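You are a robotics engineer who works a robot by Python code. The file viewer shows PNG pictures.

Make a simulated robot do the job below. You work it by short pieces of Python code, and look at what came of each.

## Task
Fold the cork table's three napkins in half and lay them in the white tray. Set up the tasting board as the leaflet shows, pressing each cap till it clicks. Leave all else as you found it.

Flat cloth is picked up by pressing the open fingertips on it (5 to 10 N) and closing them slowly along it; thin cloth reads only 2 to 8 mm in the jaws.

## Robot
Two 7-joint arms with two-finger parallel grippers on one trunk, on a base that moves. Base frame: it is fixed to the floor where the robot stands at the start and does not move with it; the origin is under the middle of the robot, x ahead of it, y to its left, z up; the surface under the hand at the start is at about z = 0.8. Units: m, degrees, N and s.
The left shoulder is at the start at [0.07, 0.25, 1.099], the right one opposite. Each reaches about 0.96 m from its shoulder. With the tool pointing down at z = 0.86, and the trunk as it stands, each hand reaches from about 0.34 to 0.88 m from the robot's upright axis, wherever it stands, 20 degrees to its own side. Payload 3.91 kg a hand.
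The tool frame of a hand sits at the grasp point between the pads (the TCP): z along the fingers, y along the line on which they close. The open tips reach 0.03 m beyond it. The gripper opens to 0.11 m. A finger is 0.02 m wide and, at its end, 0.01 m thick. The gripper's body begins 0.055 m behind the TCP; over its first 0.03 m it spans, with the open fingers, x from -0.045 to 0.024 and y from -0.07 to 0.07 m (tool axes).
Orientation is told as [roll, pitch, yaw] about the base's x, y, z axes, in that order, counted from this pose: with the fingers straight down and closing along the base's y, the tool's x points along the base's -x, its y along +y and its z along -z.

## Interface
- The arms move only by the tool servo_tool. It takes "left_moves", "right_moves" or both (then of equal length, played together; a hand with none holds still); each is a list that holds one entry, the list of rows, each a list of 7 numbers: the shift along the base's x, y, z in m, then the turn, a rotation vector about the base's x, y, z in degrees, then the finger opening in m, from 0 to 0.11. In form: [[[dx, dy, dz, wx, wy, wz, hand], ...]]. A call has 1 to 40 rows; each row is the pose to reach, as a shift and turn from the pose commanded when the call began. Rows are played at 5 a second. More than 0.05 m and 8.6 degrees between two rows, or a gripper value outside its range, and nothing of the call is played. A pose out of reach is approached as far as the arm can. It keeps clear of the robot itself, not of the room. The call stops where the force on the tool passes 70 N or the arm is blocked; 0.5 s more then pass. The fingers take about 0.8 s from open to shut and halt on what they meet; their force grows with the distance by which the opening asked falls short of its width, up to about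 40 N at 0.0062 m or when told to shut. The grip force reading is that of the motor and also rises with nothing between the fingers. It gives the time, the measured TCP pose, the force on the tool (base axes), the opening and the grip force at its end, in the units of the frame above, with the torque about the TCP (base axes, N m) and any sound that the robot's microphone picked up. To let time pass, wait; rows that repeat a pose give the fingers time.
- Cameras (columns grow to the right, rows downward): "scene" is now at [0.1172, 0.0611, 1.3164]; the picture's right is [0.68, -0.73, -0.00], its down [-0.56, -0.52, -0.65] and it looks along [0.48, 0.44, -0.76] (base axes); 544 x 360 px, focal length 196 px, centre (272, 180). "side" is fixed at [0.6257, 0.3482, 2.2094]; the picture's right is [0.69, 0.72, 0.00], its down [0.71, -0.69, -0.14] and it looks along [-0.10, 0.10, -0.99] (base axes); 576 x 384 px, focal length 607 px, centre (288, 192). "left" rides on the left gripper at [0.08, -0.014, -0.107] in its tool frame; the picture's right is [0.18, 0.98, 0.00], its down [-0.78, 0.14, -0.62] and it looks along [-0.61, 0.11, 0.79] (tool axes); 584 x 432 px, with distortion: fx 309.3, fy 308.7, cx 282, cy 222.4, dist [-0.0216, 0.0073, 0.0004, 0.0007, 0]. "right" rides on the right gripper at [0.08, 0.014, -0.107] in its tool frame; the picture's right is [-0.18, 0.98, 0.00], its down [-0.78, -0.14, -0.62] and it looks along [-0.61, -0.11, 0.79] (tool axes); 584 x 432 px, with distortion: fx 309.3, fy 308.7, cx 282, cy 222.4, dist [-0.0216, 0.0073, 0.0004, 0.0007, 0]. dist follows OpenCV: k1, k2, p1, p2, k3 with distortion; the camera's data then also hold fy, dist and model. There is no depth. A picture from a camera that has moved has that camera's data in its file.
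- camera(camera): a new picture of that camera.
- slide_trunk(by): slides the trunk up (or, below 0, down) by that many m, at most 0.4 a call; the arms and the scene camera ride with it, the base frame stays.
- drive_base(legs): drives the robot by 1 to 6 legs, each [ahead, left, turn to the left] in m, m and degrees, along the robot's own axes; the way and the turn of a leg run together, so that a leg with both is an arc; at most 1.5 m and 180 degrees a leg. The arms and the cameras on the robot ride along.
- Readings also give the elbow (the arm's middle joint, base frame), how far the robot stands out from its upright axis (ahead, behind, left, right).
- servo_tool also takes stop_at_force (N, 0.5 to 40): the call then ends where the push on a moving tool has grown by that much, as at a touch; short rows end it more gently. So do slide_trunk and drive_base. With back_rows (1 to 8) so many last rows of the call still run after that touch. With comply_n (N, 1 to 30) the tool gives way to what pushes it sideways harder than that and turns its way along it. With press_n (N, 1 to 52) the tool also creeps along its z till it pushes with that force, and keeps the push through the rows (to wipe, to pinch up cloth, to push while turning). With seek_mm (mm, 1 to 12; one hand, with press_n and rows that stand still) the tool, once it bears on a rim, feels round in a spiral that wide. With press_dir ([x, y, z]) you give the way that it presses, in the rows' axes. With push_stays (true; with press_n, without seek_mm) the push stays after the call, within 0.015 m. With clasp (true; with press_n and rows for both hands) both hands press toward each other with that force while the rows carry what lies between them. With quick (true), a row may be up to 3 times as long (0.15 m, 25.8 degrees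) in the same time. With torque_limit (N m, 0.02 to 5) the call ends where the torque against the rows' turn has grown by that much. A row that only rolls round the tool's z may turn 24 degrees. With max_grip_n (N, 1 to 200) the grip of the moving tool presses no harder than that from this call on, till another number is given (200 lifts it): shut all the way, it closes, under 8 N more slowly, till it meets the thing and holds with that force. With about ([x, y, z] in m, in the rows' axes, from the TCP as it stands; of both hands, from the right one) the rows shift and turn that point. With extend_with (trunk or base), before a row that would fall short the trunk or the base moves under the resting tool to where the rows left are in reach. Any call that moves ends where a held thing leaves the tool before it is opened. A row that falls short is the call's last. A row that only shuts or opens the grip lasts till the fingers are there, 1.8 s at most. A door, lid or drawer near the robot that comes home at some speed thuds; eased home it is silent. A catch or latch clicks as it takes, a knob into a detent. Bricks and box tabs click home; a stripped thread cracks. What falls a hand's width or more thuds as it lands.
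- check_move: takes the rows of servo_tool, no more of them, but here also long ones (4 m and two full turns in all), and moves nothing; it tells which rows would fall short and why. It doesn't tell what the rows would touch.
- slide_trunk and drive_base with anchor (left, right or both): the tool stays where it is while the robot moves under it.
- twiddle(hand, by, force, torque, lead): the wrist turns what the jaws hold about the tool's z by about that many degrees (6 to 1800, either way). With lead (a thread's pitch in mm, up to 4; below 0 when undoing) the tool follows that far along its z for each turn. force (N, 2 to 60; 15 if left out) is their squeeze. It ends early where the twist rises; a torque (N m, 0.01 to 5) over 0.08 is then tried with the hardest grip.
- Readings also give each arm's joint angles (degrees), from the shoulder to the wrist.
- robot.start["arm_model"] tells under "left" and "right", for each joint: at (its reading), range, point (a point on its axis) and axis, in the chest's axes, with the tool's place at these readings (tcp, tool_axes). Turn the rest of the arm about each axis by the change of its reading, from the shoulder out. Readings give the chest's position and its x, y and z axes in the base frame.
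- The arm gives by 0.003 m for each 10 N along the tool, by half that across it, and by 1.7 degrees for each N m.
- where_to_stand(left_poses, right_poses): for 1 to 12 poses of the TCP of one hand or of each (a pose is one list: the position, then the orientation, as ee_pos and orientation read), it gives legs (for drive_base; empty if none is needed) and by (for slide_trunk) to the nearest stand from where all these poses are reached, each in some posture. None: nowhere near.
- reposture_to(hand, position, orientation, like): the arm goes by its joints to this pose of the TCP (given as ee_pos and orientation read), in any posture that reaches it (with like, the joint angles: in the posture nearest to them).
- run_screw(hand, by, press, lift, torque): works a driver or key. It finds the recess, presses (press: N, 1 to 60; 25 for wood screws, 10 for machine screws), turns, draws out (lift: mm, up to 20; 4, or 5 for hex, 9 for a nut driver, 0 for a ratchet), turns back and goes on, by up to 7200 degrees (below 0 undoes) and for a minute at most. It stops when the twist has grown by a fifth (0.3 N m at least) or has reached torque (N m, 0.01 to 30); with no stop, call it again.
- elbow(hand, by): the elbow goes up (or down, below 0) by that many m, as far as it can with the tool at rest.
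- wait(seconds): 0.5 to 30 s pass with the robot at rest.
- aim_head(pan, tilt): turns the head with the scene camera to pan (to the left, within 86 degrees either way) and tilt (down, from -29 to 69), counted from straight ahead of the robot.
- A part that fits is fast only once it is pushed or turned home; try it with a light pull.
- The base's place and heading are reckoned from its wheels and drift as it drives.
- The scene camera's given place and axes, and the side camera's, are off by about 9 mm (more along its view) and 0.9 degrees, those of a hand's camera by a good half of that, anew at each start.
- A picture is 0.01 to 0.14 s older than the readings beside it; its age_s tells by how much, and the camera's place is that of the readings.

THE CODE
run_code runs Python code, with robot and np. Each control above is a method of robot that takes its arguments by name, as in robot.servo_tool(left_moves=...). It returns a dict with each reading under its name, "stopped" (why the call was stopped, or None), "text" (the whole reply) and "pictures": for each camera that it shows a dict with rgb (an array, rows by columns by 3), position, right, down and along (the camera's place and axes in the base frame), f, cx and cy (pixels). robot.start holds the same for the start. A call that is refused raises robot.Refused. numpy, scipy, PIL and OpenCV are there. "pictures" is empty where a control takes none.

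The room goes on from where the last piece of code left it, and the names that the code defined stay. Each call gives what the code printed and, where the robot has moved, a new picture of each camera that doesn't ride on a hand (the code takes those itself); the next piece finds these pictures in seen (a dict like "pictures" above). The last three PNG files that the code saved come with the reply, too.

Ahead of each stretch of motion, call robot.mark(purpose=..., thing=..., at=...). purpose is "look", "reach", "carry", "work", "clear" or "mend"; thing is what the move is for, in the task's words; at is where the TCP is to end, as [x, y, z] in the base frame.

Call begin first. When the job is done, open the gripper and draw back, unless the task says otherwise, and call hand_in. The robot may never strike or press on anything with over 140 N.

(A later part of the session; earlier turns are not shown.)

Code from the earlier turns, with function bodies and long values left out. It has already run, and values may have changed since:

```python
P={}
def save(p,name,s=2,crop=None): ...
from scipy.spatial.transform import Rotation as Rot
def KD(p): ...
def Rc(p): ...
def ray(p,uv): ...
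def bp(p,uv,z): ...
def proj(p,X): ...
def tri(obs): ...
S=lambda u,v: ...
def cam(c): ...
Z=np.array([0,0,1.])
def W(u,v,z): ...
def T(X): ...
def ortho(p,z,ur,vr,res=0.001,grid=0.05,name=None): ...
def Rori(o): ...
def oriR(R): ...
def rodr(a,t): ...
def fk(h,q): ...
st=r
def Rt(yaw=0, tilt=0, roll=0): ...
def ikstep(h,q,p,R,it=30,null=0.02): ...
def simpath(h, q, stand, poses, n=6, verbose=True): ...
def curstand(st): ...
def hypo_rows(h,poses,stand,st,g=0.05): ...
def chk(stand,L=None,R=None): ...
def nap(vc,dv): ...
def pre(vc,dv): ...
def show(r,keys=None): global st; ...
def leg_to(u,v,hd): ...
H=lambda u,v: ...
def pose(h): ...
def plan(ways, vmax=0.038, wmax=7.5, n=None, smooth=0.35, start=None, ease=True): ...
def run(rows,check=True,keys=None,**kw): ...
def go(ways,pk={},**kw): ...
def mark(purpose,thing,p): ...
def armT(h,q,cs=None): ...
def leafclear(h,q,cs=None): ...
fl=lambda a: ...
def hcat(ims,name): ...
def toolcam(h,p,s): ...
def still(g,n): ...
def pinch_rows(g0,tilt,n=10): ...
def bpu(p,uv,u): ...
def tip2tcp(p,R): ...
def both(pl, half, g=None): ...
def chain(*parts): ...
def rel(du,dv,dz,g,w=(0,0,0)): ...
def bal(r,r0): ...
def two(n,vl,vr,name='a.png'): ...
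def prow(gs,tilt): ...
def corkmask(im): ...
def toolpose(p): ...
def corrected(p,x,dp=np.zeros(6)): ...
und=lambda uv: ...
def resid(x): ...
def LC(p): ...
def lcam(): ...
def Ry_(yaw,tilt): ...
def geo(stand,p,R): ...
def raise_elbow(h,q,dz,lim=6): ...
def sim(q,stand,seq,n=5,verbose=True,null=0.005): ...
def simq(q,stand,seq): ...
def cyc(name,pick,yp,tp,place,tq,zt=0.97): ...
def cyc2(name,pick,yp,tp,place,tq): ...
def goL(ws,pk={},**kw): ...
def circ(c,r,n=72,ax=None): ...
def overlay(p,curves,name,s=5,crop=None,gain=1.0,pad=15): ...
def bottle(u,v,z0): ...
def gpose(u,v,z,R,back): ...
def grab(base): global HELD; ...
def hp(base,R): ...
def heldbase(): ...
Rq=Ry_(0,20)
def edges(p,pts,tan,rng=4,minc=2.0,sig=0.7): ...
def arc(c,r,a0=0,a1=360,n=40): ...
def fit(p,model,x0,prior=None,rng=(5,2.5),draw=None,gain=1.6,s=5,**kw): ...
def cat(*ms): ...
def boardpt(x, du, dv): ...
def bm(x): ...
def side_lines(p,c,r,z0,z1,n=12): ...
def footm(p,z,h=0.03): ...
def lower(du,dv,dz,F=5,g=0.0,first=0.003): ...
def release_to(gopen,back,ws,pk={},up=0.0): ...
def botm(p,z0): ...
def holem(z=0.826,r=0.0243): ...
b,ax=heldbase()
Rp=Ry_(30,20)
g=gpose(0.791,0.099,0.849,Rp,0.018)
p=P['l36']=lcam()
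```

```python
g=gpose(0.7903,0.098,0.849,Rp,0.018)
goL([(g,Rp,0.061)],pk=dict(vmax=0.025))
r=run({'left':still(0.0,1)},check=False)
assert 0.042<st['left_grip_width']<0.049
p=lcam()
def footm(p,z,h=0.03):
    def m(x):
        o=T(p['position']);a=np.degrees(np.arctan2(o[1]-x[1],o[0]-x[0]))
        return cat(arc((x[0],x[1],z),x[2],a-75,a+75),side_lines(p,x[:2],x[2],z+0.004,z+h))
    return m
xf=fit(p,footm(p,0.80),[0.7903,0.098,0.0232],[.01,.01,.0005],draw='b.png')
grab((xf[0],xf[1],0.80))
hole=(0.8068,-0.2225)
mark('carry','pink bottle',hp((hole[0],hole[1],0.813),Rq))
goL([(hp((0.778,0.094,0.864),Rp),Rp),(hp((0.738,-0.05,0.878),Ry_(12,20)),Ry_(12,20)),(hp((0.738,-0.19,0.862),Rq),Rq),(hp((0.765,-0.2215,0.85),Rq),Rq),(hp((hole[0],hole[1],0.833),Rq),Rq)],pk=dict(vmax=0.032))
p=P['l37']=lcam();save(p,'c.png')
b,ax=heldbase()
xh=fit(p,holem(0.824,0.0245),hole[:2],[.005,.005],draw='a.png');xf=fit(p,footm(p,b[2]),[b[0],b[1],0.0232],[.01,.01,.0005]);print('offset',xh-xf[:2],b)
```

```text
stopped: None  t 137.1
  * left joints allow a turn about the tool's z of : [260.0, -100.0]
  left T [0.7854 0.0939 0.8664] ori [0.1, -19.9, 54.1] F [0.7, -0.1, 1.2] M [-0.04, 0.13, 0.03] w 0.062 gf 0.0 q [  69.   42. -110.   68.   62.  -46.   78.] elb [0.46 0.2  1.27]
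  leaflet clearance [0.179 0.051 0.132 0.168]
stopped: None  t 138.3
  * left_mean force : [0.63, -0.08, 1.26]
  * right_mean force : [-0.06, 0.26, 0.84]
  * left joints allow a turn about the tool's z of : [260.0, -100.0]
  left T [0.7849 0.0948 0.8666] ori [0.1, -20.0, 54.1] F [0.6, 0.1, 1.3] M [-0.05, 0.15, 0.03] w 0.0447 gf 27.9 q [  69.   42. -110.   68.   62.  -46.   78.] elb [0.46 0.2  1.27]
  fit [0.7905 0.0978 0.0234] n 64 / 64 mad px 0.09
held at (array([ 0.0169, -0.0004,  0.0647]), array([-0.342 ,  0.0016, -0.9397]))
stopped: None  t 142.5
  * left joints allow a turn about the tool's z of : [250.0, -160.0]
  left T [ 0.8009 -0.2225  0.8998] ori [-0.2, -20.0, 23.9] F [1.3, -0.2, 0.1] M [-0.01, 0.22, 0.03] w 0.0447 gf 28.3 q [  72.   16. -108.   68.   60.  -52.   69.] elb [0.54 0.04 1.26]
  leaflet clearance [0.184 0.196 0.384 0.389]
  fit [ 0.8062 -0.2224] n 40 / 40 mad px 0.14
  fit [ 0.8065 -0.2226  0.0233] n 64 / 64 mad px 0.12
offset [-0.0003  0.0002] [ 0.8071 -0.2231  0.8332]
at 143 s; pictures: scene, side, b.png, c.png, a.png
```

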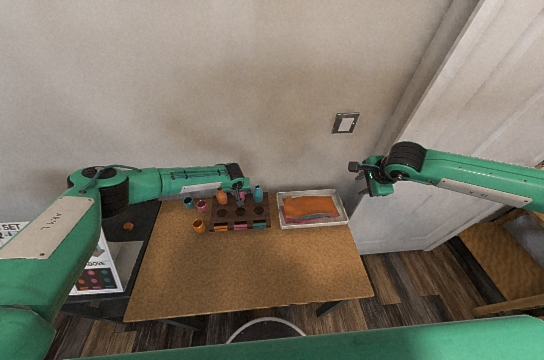

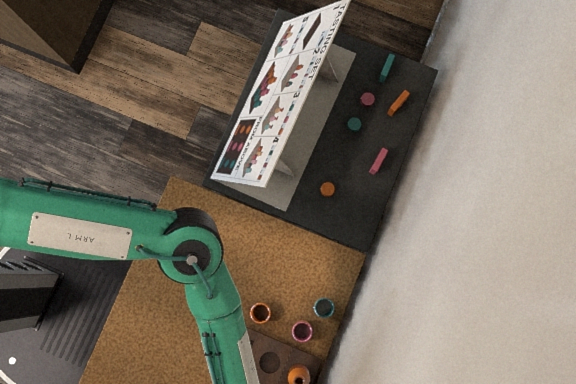

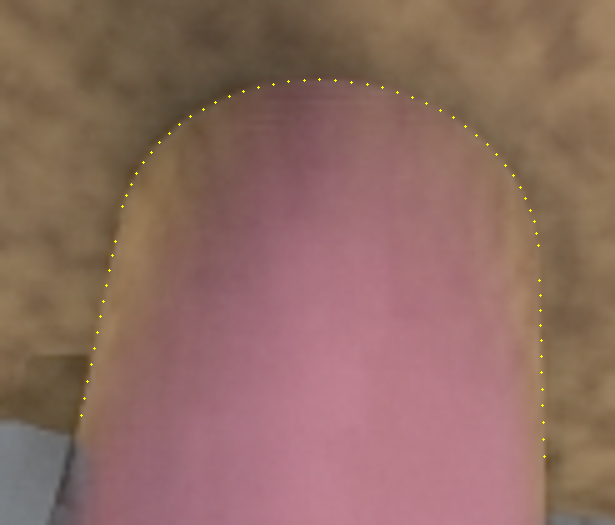

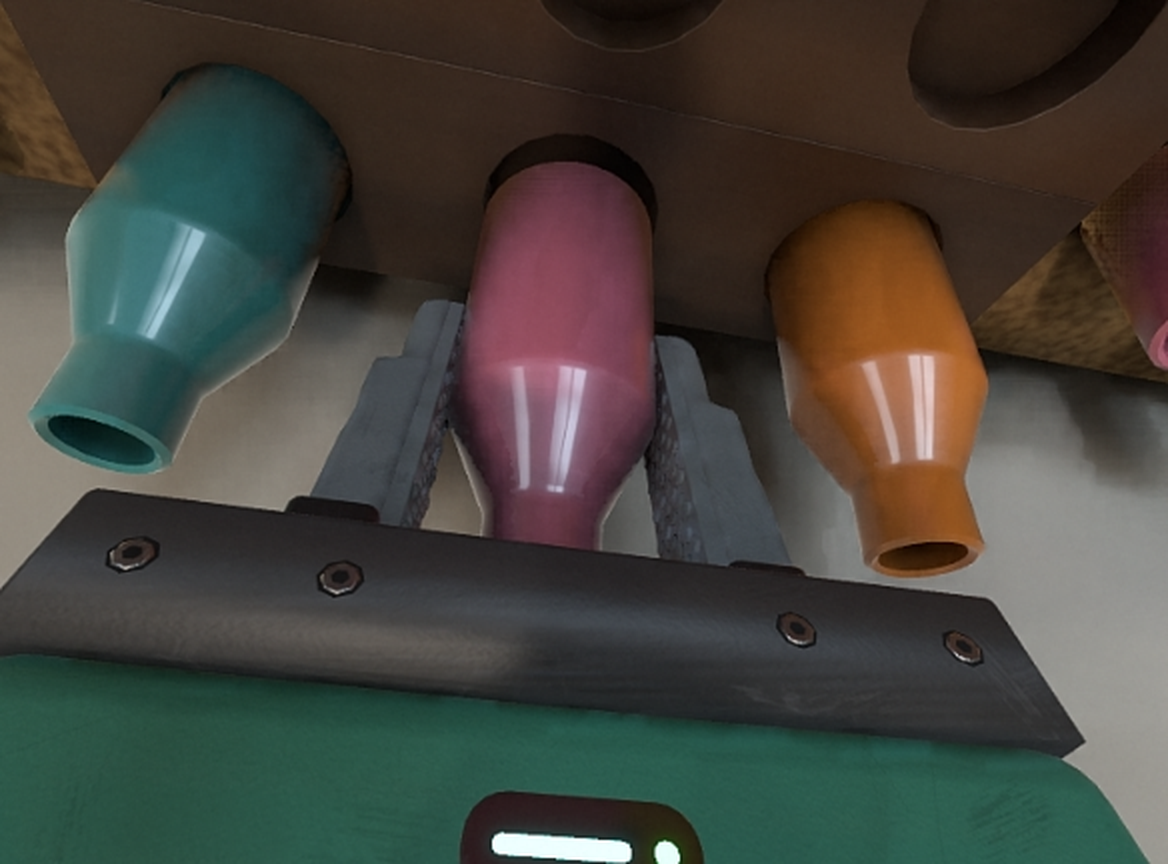

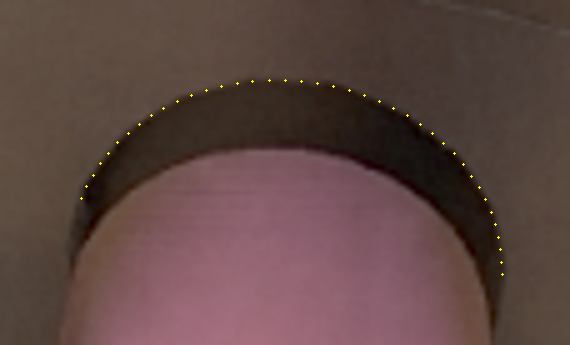

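```python
lower(0.0006,0.0,0.024,F=6)
p=lcam();save(p,'c.png')
print(curstand(st))
cs=curstand(st)
q1=sim(st['left_joint angles'],cs,[('..',(0.772,-0.2225,0.96),Rq),('..',(0.68,-0.10,1.0),Ry_(20,20))])
seq=cyc('capO',(0.712,0.272,0.83),100,18,(0.808,-0.138,0.93),18)+cyc('capT',(0.712,0.44,0.83),120,18,(0.804,-0.30,0.93),18)+cyc('capP',(0.719,0.51,0.83),125,18,(0.804,-0.215,0.93),18)+cyc('tagT',(0.732,0.607,0.85),0,-12,(0.677,-0.30,0.86),-12)+cyc('tagO',(0.787,0.535,0.85),-17,6,(0.677,-0.13,0.86),6)
for stand in [(0.105,-0.04,-28,cs[3]),(0.105,-0.04,-33,cs[3]),(0.09,-0.015,-33,cs[3]),(0.115,-0.06,-31,cs[3])]:
    print(stand,simq(q1,stand,seq),simq(q1,stand,[('elbow',0.08,None)]+seq))
```

```text
stopped: stopped in row 6 (left hand): the force on the tool changed by as much as was asked; the commanded pose now lies on the row's line, as far along as the tool got  t 144.4
  * left joints allow a turn about the tool's z of : [240.0, -150.0]
  * stopped in row 6 (left hand) : the force on the tool changed by as much as was asked; the commanded pose now lies on the row's line, as far along as the tool got
  left T [ 0.801  -0.2228  0.8794] ori [-0.2, -20.0, 23.9] F [0.9, 0.1, 1.3] M [-0.06, 0.22, 0.01] w 0.0447 gf 27.9 q [  70.   15. -108.   65.   59.  -51.   68.] elb [0.54 0.03 1.25]
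  held base [ 0.8073 -0.2234  0.8128]
(np.float64(0.09463092914979263), np.float64(-0.29367982097557693), -0.8999999999999986, 1.3869)
  ..      err 0.000 [  76.   20. -106.   79.   59.  -59.   73.] elb [0.54 0.07 1.29] clear [0.181 0.192 0.383 0.373]
  ..      err 0.000 [  78.   40. -106.  104.   53.  -70.   97.] elb [0.48 0.19 1.32] clear [0.188 0.183 0.261 0.234]
(0.105, -0.04, -28, 1.3869) ({'capO': 0.023, 'capT': 0.028, 'capP': 0.033, 'tagT': 0.04, 'tagO': 0.054}, 84, 161, 26, np.float64(0.0)) ({'capO': 0.037, 'capT': 0.038, 'capP': 0.041, 'tagT': 0.045, 'tagO': 0.06}, 83, 165, 26, np.float64(0.0))
(0.105, -0.04, -33, 1.3869) ({'capO': 0.033, 'capT': 0.039, 'capP': 0.044, 'tagT': 0.049, 'tagO': 0.066}, 89, 163, 26, np.float64(0.0)) ({'capO': 0.042, 'capT': 0.046, 'capP': 0.051, 'tagT': 0.051, 'tagO': 0.067}, 89, 167, 26, np.float64(0.003))
(0.09, -0.015, -33, 1.3869) ({'capO': 0.029, 'capT': 0.035, 'capP': 0.04, 'tagT': 0.049, 'tagO': 0.062}, 88, 163, 31, np.float64(0.0)) ({'capO': 0.04, 'capT': 0.043, 'capP': 0.047, 'tagT': 0.053, 'tagO': 0.067}, 87, 166, 31, np.float64(0.007))
(0.115, -0.06, -31, 1.3869) ({'capO': 0.031, 'capT': 0.038, 'capP': 0.042, 'tagT': 0.042, 'tagO': 0.064}, 88, 162, 20, np.float64(0.0)) ({'capO': 0.041, 'capT': 0.044, 'capP': 0.05, 'tagT': 0.043, 'tagO': 0.065}, 88, 166, 20, np.float64(0.002))
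at 144 s; pictures: scene, side, c.png
```

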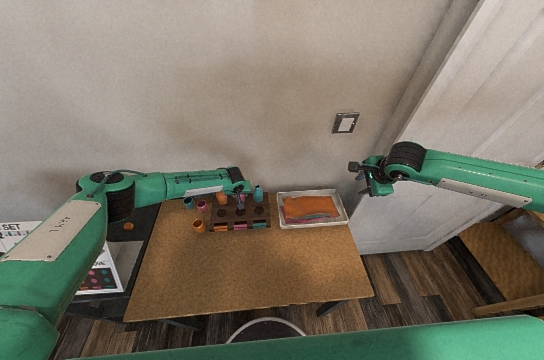

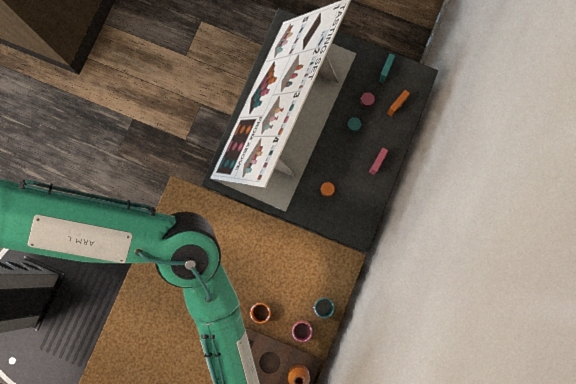

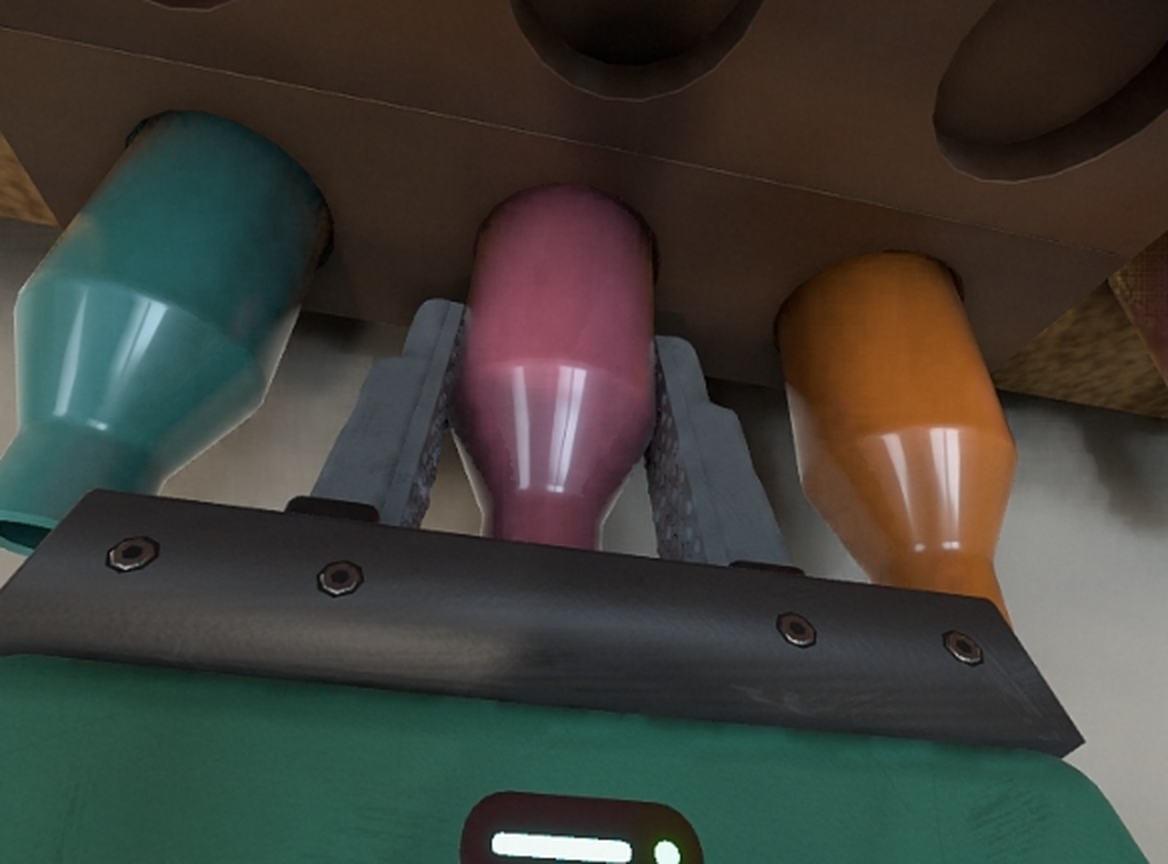

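```python
mark('clear','pink bottle',(0.68,-0.10,1.0))
release_to(0.060,0.085,[((0.68,-0.10,1.01),Ry_(45,18),0.055)],pk=dict(vmax=0.034))
mark('reach','orange cap',(0.712,0.272,0.83))
lg=leg_to(0.10,-0.035,-33);print(lg)
show(robot.drive_base(legs=[lg]));print(curstand(st))
p=P['l38']=lcam();save(p,'b.png');P['side38']=cam('side')
ortho(p,0.824,(0.62,0.90),(-0.38,0.20),0.0004,0.025,name='a.png');
```

```text
stopped: None  t 147.5
  * left joints allow a turn about the tool's z of : [300.0, -60.0]
  left T [ 0.6799 -0.0989  1.0105] ori [-0.1, -17.9, 69.1] F [0.5, 0.2, 1.0] M [-0.07, 0.07, 0.02] w 0.0568 gf 0.1 q [  78.   38. -104.  103.   59.  -79.  119.] elb [0.49 0.18 1.32]
  leaflet clearance [0.205 0.192 0.27  0.238]
[-0.07120653691486441, 0.25229461215977805, -32.1]
stopped: None  t 150.0
  left T [ 0.7066 -0.1646  1.0102] ori [-0.1, -17.9, 37.9] F [0.6, -0.3, 0.8] M [0.01, 0.1, 0.02] w 0.0568 gf 0.1 q [  78.   38. -104.  103.   59.  -79.  118.] elb [0.69 0.17 1.32]
  right T [ 0.3736 -0.6058  1.121 ] ori [23.8, -0.1, -97.2] F [0.1, 0.0, 0.7] M [0.0, 0.05, -0.01] w 0.041 gf 0.0 q [  83.   71.  -97.  123. -120.   66.  -32.] elb [-0.04 -0.67  1.37]
(np.float64(0.10360637162804982), np.float64(-0.030365766219057167), -32.2, 1.3872)
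at 150 s; pictures: scene, side, b.png, a.png
```

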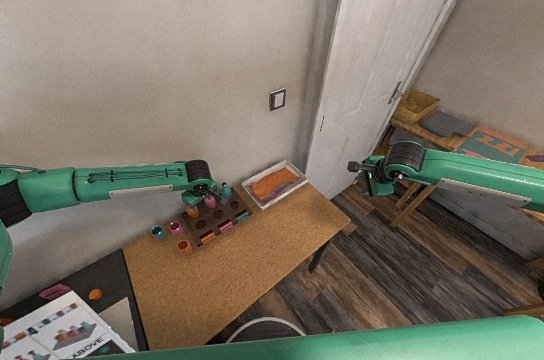

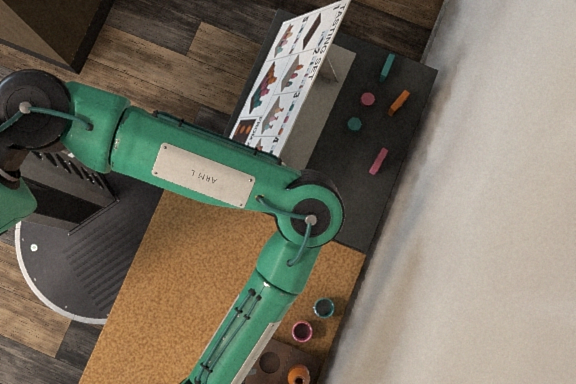

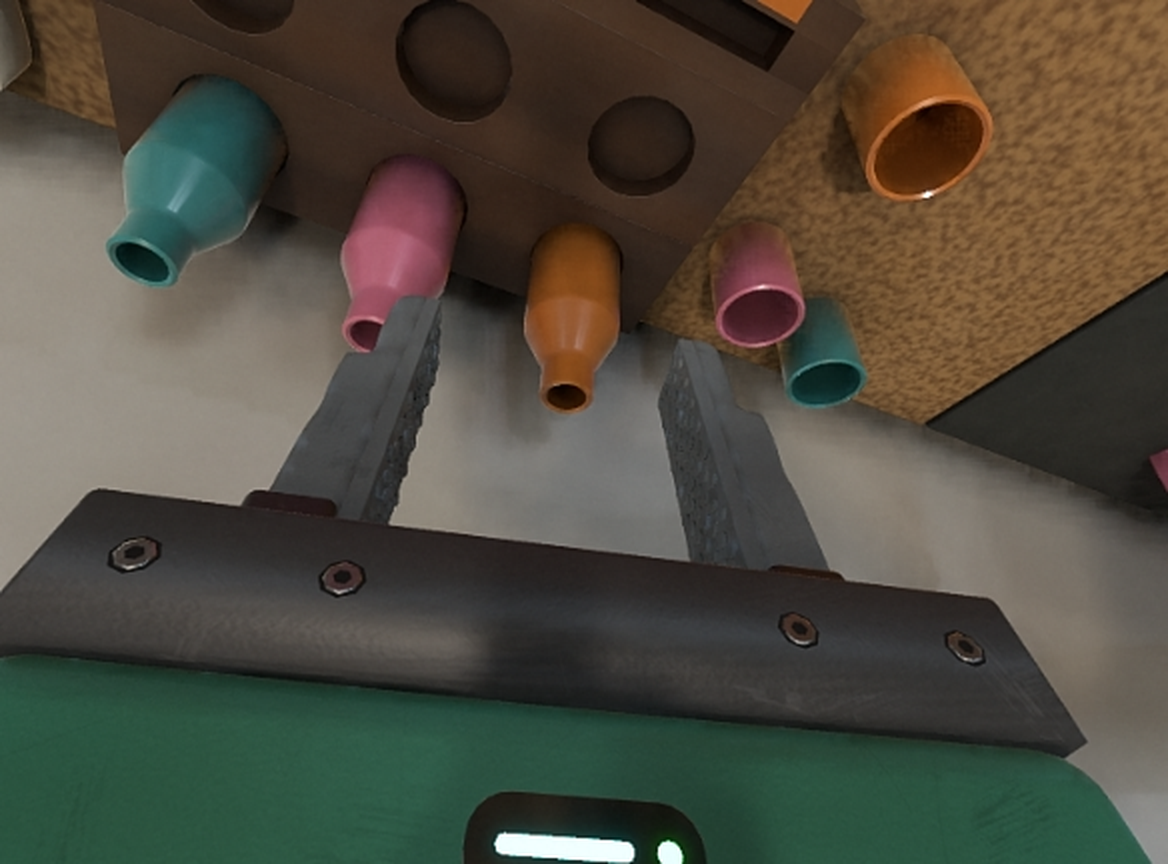

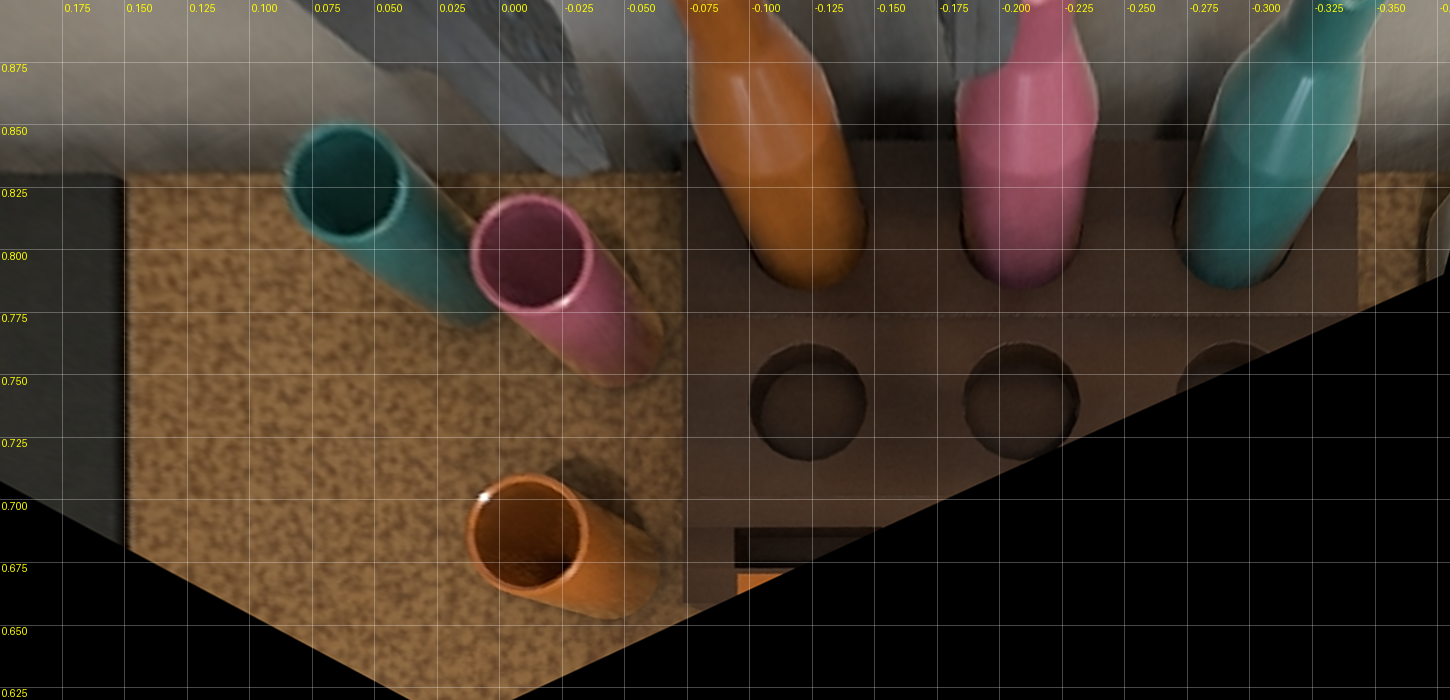

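```python
p=P['l38']
def neckm(z): return lambda x:arc((x[0],x[1],z),0.009)
NK={}
for n,uv in [('teal',(143,262)),('orange',(567,397))]:
    c=T(bp(p,H(*uv),0.9155));NK[n]=fit(p,botm(p,0.813),[c[0],c[1],0.1025],[.01,.01,.001])
xh=[fit(p,lambda x:arc((x[0],x[1],0.824),x[2]),[0.739,v,0.0235],[.01,.01,.002]) for v in(-0.123,-0.208)]
def newf(x): # old frame -> new frame
    a=np.radians(0.75);d=np.array(x[:2])-[0.7372,-0.1365];return np.array(xh[0][:2])+[np.cos(a)*d[0]-np.sin(a)*d[1],np.sin(a)*d[0]+np.cos(a)*d[1]]
X,e=tri([(P['l36'],H(979,308)),(P['l30'],H(508,419))]);print('orange cap top',T(X),e,newf(T(X)))
X,e=tri([(P['l36'],H(1092,452)),(P['l30'],H(539,535))]);print('teal cap top',T(X),e,newf(T(X)))
print('pink cap',newf(T(bp(P['l36'],H(1113,495),0.818))))
q=P['l36']
def capm(p): 
    def m(x):
        o=T(p['position']);a=np.degrees(np.arctan2(o[1]-x[1],o[0]-x[0]))
        return cat(arc((x[0],x[1],x[3]),x[2]),arc((x[0],x[1],0.80),x[2],a-70,a+70,20))
    return m
c=T(bp(q,H(979,308),0.817));xc=fit(q,capm(q),[c[0],c[1],0.016,0.817],[.01,.01,.003,.01],draw='a.png',s=10)
save(q,'b.png',7,(410,190,584,320))
ortho(P['side38'],0.82,(0.60,0.90),(-0.16,0.70),0.0006,0.025,name='c.png');
```

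```text
fit [ 0.8082 -0.2931  0.102 ] n 64 / 64 mad px 0.24
  fit [ 0.809  -0.1229  0.1022] n 64 / 64 mad px 0.23
  fit [ 0.7391 -0.123   0.0234] n 40 / 40 mad px 0.06
  fit [ 0.7394 -0.2083  0.0233] n 34 / 40 mad px 0.09
orange cap top [0.7155 0.2751 0.8145] [0.0002, 0.0002] [0.712  0.2883]
teal cap top [0.7189 0.4462 0.8144] [0.0007, 0.0007] [0.7132 0.4594]
pink cap [0.7188 0.5196]
  fit [0.7158 0.2749 0.0156 0.817 ] n 60 / 60 mad px 0.16
at 150 s; pictures: a.png, b.png, c.png
```

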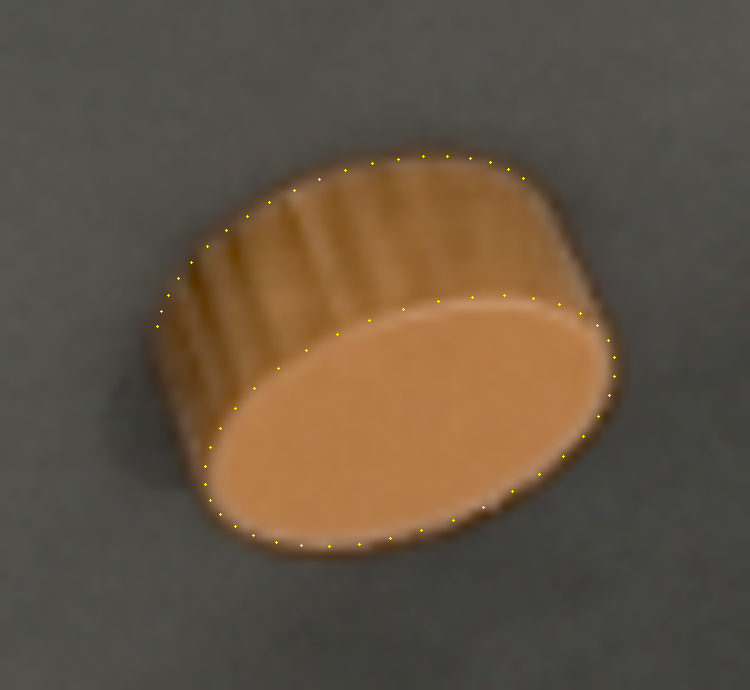

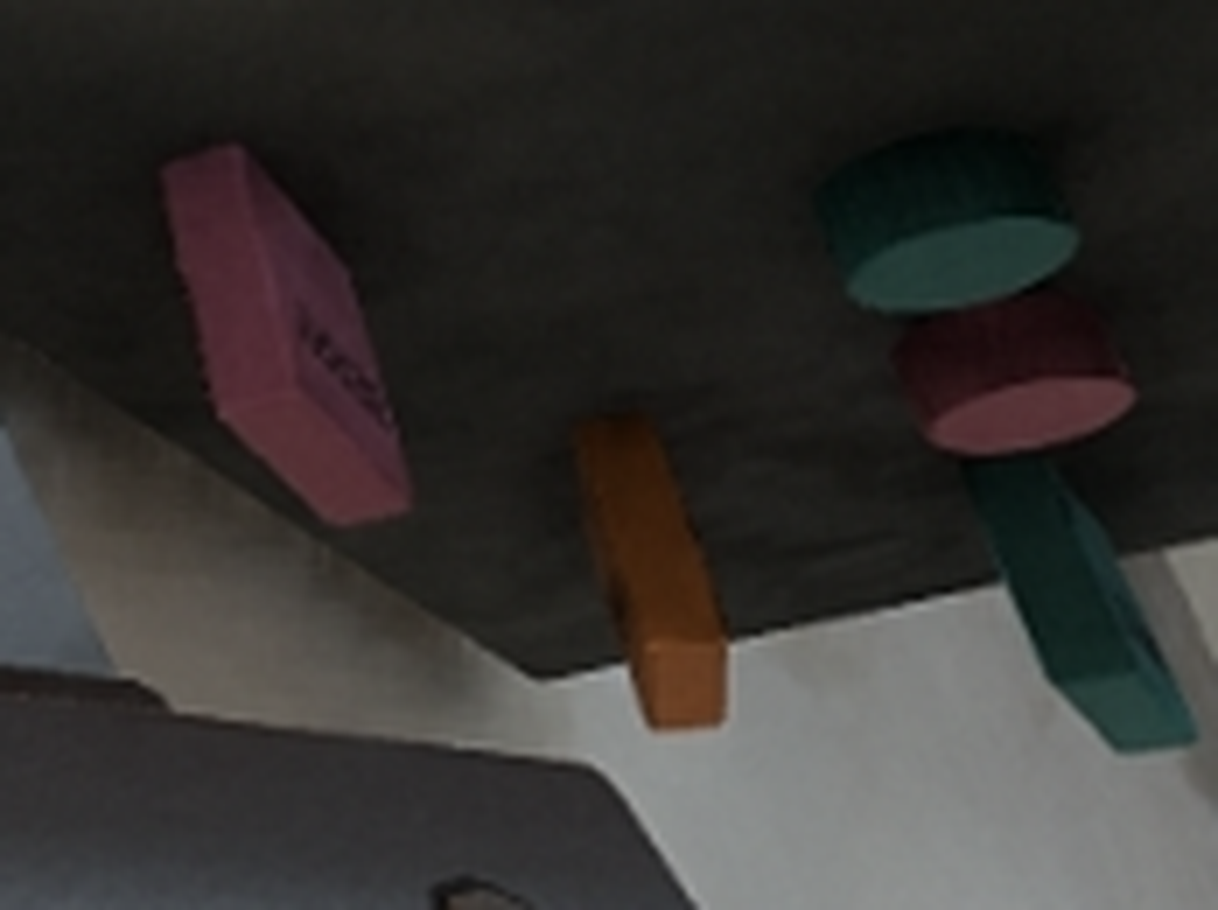

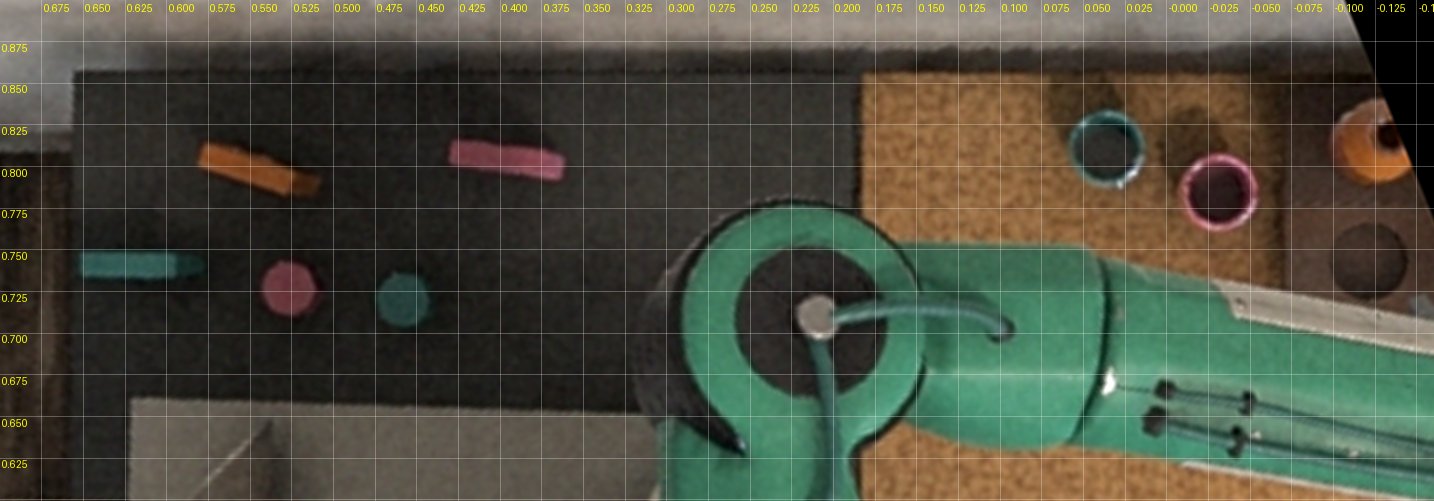

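```python
LEAF=np.array([[0.444+0.153*a+0.033*0.44*b,0.205+0.44*b,0.80+0.266*a] for a in np.linspace(0.4,1,17) for b in np.linspace(0,1,45)])
def leafclear(h,q,cs=None):
    p,R,pts=armT(h,q,cs);out=[]
    for a,b,rad in [(pts[1],pts[3],0.07),(pts[3],pts[5],0.056),(pts[5],p-0.1*R[:,2],0.05)]:
        X=a+np.linspace(0,1,20)[:,None]*(b-a)
        out.append(np.linalg.norm(X[:,None]-LEAF[None],axis=2).min()-rad)
    X=p+np.array([[0.088,-0.016,-0.118],[0,0.05,-0.07],[0,-0.05,-0.07],[0,0.05,0.01],[0,-0.05,0.01]])@R.T
    out.append(np.linalg.norm(X[:,None]-LEAF[None],axis=2).min()-0.025)
    wall=0.858-max((X[:,0]+0.025).max(),pts[5][0]+0.058,pts[3][0]+0.07,(p+R@[-0.045,0,-0.055])[0])
    return np.round(out+[wall],3)
def sim(q,stand,seq,n=5,verbose=True,null=0.003):
    Rb=rodr(Z,np.radians(stand[2]));c=np.array([stand[0],stand[1],stand[3]])
    for name,p,R in seq:
        if name=='elbow': q=raise_elbow('left',q,p);continue
        p0,Ra,_,_=fk('left',q);p1=Rb.T@(np.array(p)-c);R1=Rb.T@R;rv=Rot.from_matrix(R1@Ra.T).as_rotvec();cl=np.ones(5)
        for s in np.linspace(0,1,n+1)[1:]:
            q,ep,er,pts=ikstep('left',q,p0+s*(p1-p0),Rot.from_rotvec(rv*s).as_matrix()@Ra,it=6,null=null)
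            cl=np.minimum(cl,leafclear('left',q,stand))
        if verbose: print('  %-7s err %.3f'%(name,ep),np.round(q),'elb',np.round(armT('left',q,stand)[2][3],2),'clear',cl)
    return q
TC=20
def capseq(c,yaw,neck):
    R=Ry_(yaw,TC);g=gpose(c[0],c[1],0.810,R,0.024)
    return [('..',(0.735,0.10,0.96),Ry_(65,TC)),('hover',g-0.06*R[:,2],R),('grasp',g,R),('up',g+[0.01,-0.02,0.07],R),('..',(0.735,0.08,0.96),Ry_(65,TC)),('neck',gpose(neck[0],neck[1],0.935,Ry_(0,TC),0.024),Ry_(0,TC))]
seq=capseq((0.712,0.288),105,(0.809,-0.123))+capseq((0.713,0.459),120,(0.808,-0.293))+capseq((0.719,0.525),125,(0.8085,-0.208))
sim(st['left_joint angles'],curstand(st),seq);print('elbow up');sim(st['left_joint angles'],curstand(st),[('elbow',0.05,None)]+seq);
```

```text
..      err 0.000 [  69.   65. -104.  106.   59.  -78.  148.] elb [0.63 0.35 1.32] clear [0.183 0.112 0.134 0.115 0.051]
  hover   err 0.000 [  59.   76. -104.   95.   69.  -66.  167.] elb [0.58 0.41 1.32] clear [0.184 0.062 0.086 0.089 0.052]
  grasp   err 0.000 [  53.   72. -106.   88.   69.  -59.  166.] elb [0.59 0.4  1.3 ] clear [0.164 0.037 0.088 0.104 0.06 ]
  up      err 0.000 [  59.   77. -102.   96.   69.  -68.  166.] elb [0.58 0.42 1.33] clear [0.17  0.043 0.09  0.097 0.054]
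  ..      err 0.000 [  67.   63. -101.  105.   59.  -80.  149.] elb [0.63 0.34 1.31] clear [0.175 0.074 0.09  0.09  0.051]
  neck    err 0.000 [  73.   43. -104.   89.   55.  -64.   93.] elb [0.68 0.21 1.3 ] clear [0.17  0.126 0.183 0.161 0.029]
  ..      err 0.000 [ 66.  66. -99. 106.  58. -80. 147.] elb [0.62 0.36 1.31] clear [0.17  0.108 0.134 0.115 0.031]
  hover   err 0.000 [  52.   85. -103.   81.   83.  -57.  154.] elb [0.54 0.46 1.35] clear [0.186 0.068 0.084 0.082 0.03 ]
  grasp   err 0.000 [  46.   80. -105.   73.   87.  -49.  152.] elb [0.55 0.44 1.32] clear [0.191 0.038 0.104 0.115 0.032]
  up      err 0.000 [  52.   87. -101.   83.   83.  -58.  154.] elb [0.53 0.46 1.36] clear [0.2   0.045 0.101 0.104 0.031]
  ..      err 0.000 [ 64.  63. -96. 105.  58. -82. 148.] elb [0.63 0.34 1.3 ] clear [0.165 0.076 0.086 0.079 0.049]
  neck    err 0.000 [ 71.  19. -98.  65.  58. -68.  88.] elb [0.66 0.05 1.26] clear [0.15  0.128 0.211 0.19  0.03 ]
  ..      err 0.000 [ 62.  66. -95. 106.  57. -81. 146.] elb [0.62 0.36 1.3 ] clear [0.151 0.105 0.134 0.115 0.032]
  hover   err 0.000 [  46.   85. -100.   70.   92.  -54.  145.] elb [0.53 0.46 1.35] clear [0.184 0.073 0.087 0.082 0.014]
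  grasp   err 0.000 [  40.   79. -103.   62.   99.  -47.  141.] elb [0.55 0.44 1.31] clear [0.184 0.04  0.113 0.123 0.016]
  up      err 0.000 [ 47.  87. -99.  73.  91. -56. 146.] elb [0.53 0.47 1.36] clear [0.195 0.048 0.109 0.112 0.016]
  ..      err 0.000 [ 61.  63. -92. 105.  57. -83. 147.] elb [0.62 0.35 1.29] clear [0.157 0.08  0.087 0.081 0.036]
  neck    err 0.000 [ 69.  32. -96.  79.  54. -69.  90.] elb [0.67 0.13 1.26] clear [0.143 0.119 0.197 0.175 0.029]
elbow up
  ..      err 0.000 [  83.   63. -121.  106.   63.  -72.  151.] elb [0.64 0.34 1.35] clear [0.221 0.125 0.134 0.115 0.051]
  hover   err 0.000 [  72.   74. -121.   95.   72.  -62.  168.] elb [0.59 0.4  1.34] clear [0.205 0.067 0.086 0.089 0.052]
  grasp   err 0.000 [  65.   70. -121.   88.   72.  -55.  168.] elb [0.6  0.39 1.32] clear [0.179 0.044 0.088 0.104 0.06 ]
  up      err 0.000 [  72.   75. -118.   96.   72.  -65.  167.] elb [0.59 0.41 1.34] clear [0.186 0.05  0.09  0.097 0.054]
  ..      err 0.000 [  78.   61. -115.  105.   62.  -75.  152.] elb [0.65 0.33 1.34] clear [0.205 0.077 0.09  0.09  0.051]
  neck    err 0.000 [  81.   41. -116.   89.   59.  -59.   97.] elb [0.69 0.19 1.33] clear [0.207 0.144 0.183 0.161 0.029]
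  ..      err 0.000 [  77.   64. -114.  106.   61.  -75.  150.] elb [0.64 0.34 1.34] clear [0.204 0.119 0.134 0.115 0.031]
  hover   err 0.000 [  64.   85. -117.   81.   85.  -55.  154.] elb [0.54 0.46 1.36] clear [0.206 0.07  0.084 0.082 0.03 ]
  grasp   err 0.000 [  57.   79. -119.   73.   90.  -46.  152.] elb [0.56 0.43 1.33] clear [0.196 0.042 0.104 0.115 0.032]
  up      err 0.000 [  64.   86. -114.   83.   83.  -58.  154.] elb [0.53 0.46 1.36] clear [0.205 0.048 0.101 0.104 0.031]
  ..      err 0.000 [  74.   62. -109.  105.   61.  -78.  150.] elb [0.64 0.33 1.33] clear [0.193 0.078 0.086 0.079 0.049]
  neck    err 0.000 [  76.   18. -107.   65.   64.  -64.   91.] elb [0.67 0.04 1.29] clear [0.184 0.148 0.211 0.19  0.03 ]
  ..      err 0.000 [  73.   65. -108.  106.   60.  -77.  149.] elb [0.63 0.35 1.33] clear [0.184 0.115 0.134 0.115 0.032]
  hover   err 0.000 [  58.   85. -113.   70.   94.  -53.  145.] elb [0.54 0.46 1.35] clear [0.201 0.075 0.087 0.082 0.014]
  grasp   err 0.000 [  50.   78. -115.   62.  102.  -45.  141.] elb [0.56 0.44 1.32] clear [0.188 0.044 0.113 0.123 0.016]
  up      err 0.000 [  58.   87. -111.   73.   92.  -55.  146.] elb [0.53 0.46 1.36] clear [0.199 0.051 0.109 0.112 0.016]
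  ..      err 0.000 [  70.   63. -104.  105.   60.  -79.  149.] elb [0.63 0.34 1.32] clear [0.183 0.081 0.087 0.081 0.036]
  neck    err 0.000 [  75.   31. -105.   79.   59.  -65.   93.] elb [0.68 0.12 1.29] clear [0.175 0.136 0.197 0.175 0.029]
at 150 s; pictures: none, as the robot has not moved
```

```python
Rk=Ry_(100,TC);g=gpose(0.712,0.288,0.810,Rk,0.024)
mark('reach','orange cap',g)
goL([((0.735,0.10,0.96),Ry_(65,TC),0.052),(g-0.05*Rk[:,2],Rk,0.05)],pk=dict(vmax=0.036))
p=P['l39']=lcam();save(p,'b.png')
xc=fit(p,capm(p),[0.712,0.288,0.0158,0.817],[.01,.01,.003,.01],rng=(8,3,2),draw='a.png',s=8)
print(T(bp(p,proj(p,W(xc[0],xc[1],xc[3]))[0],xc[3])))
X,e=tri([(p,proj(p,W(xc[0],xc[1],xc[3]))[0])]*1+[(P['side38'],proj(P['side38'],W(0.718,0.291,0.82))[0])]);print(T(X),e)
```

```text
stopped: None  t 154.0
  * left joints allow a turn about the tool's z of : [340.0, 0.0]
  left T [0.7157 0.2624 0.8793] ori [0.1, -20.0, 124.0] F [-0.3, 1.0, -0.8] M [-0.11, -0.02, 0.02] w 0.0508 gf 0.1 q [  58.   76. -105.   97.   66.  -65.  165.] elb [0.58 0.42 1.32]
  leaflet clearance [0.19  0.049 0.074 0.092 0.069]
  fit [0.7091 0.2857 0.0156 0.8167] n 55 / 60 mad px 0.11
[0.7091 0.2857 0.8167]
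[0.7132 0.2902 0.8141] [0.0052, 0.0052]
at 154 s; pictures: scene, side, b.png, a.png
```

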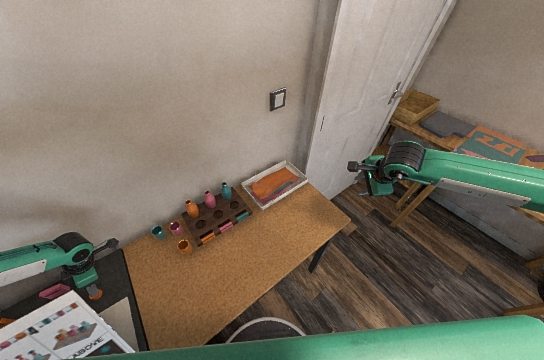

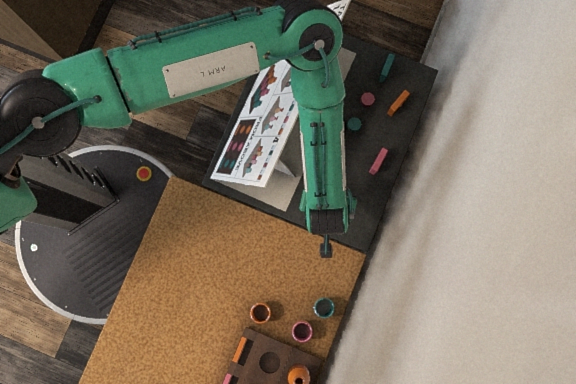

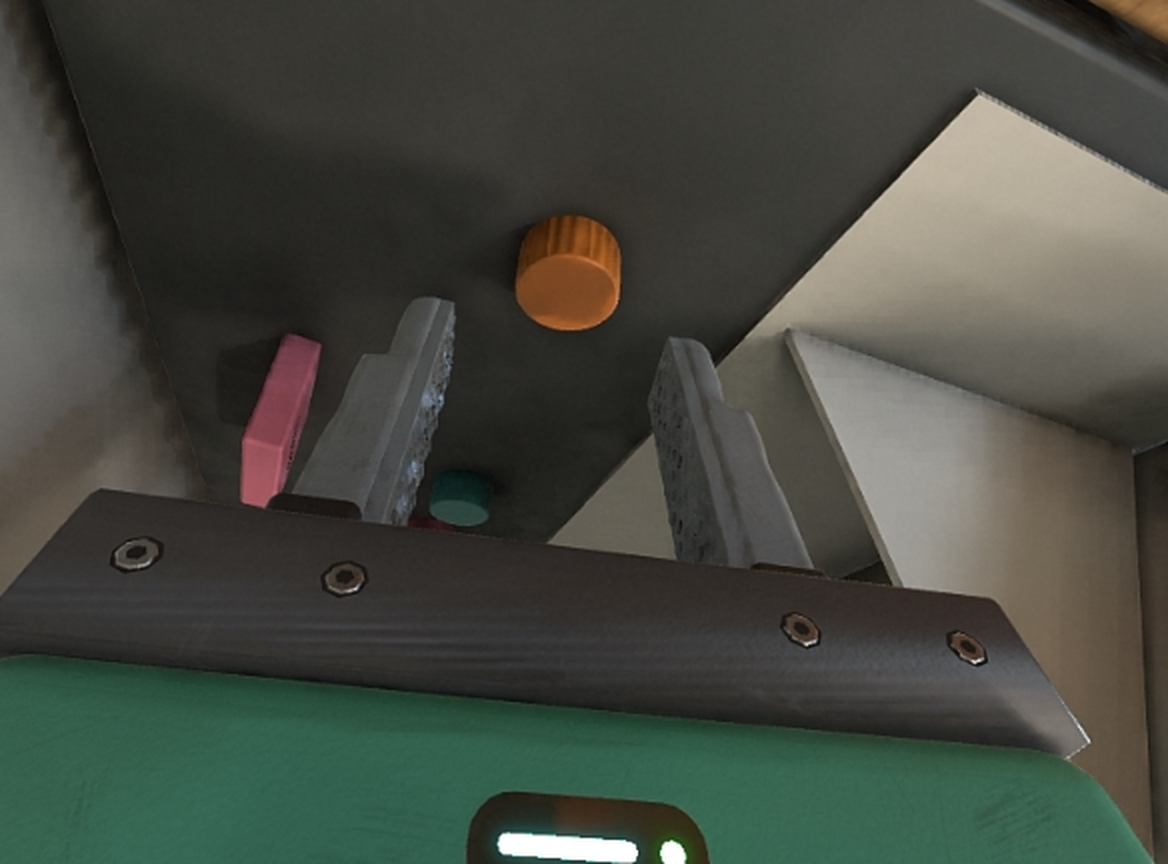

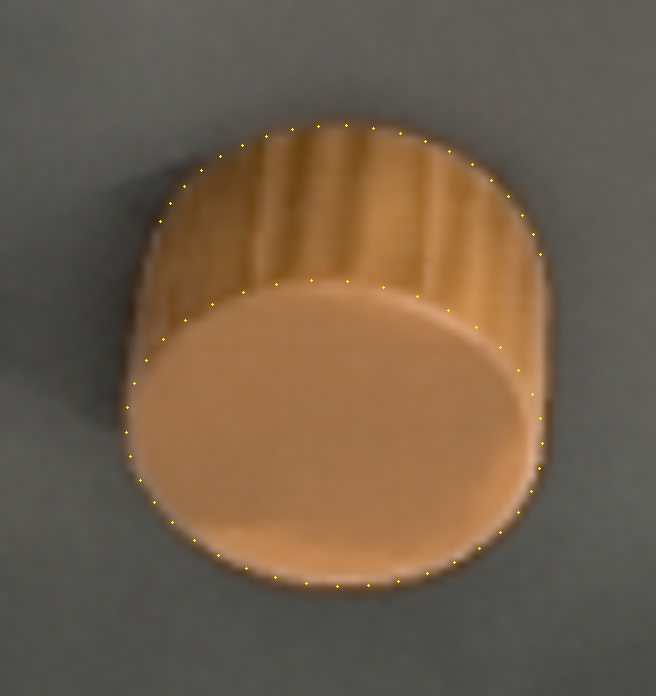

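```python
g=gpose(0.7088,0.2862,0.810,Rk,0.024)
goL([(g,Rk,0.046)],pk=dict(vmax=0.02))
p2=lcam()
xc2=fit(p2,capm(p2),[0.7091,0.2857,0.0156,0.8167],[.01,.01,.003,.01],rng=(6,3,2))
X,e=tri([(p,proj(p,W(xc[0],xc[1],xc[3]))[0]),(p2,proj(p2,W(xc2[0],xc2[1],xc2[3]))[0])]);print(T(X),e)
r=run({'left':still(0.0,1)},check=False,max_grip_n=200)
p=P['l40']=lcam();save(p,'b.png')
xc=fit(p,capm(p),xc2,[.01,.01,.0005,.0005],rng=(5,2),draw='a.png',s=8)
```

```text
stopped: None  t 155.3
  * left joints allow a turn about the tool's z of : [340.0, 0.0]
  left T [0.7107 0.2784 0.8331] ori [0.2, -20.0, 124.0] F [-0.4, 0.8, -0.5] M [-0.09, -0.03, 0.01] w 0.0478 gf 0.1 q [  56.   73. -109.   91.   66.  -58.  165.] elb [0.59 0.4  1.3 ]
  leaflet clearance [0.171 0.03  0.079 0.11  0.074]
  fit [0.7092 0.2848 0.0155 0.8168] n 55 / 60 mad px 0.18
[0.7084 0.2879 0.8144] [0.0001, 0.0001]
stopped: None  t 155.8
  * left_mean force : [-0.33, 0.8, -0.37]
  * right_mean force : [0.19, 0.35, 0.66]
  * left joints allow a turn about the tool's z of : [340.0, 0.0]
  left T [0.7102 0.2782 0.8331] ori [-0.2, -20.0, 124.1] F [-0.4, 1.0, -0.5] M [-0.12, -0.03, 0.01] w 0.0297 gf 40.5 q [  55.   73. -109.   91.   65.  -58.  166.] elb [0.59 0.4  1.3 ]
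  fit [0.7102 0.2846 0.0149 0.818 ] n 55 / 60 mad px 0.14
at 156 s; pictures: scene, side, b.png, a.png
```

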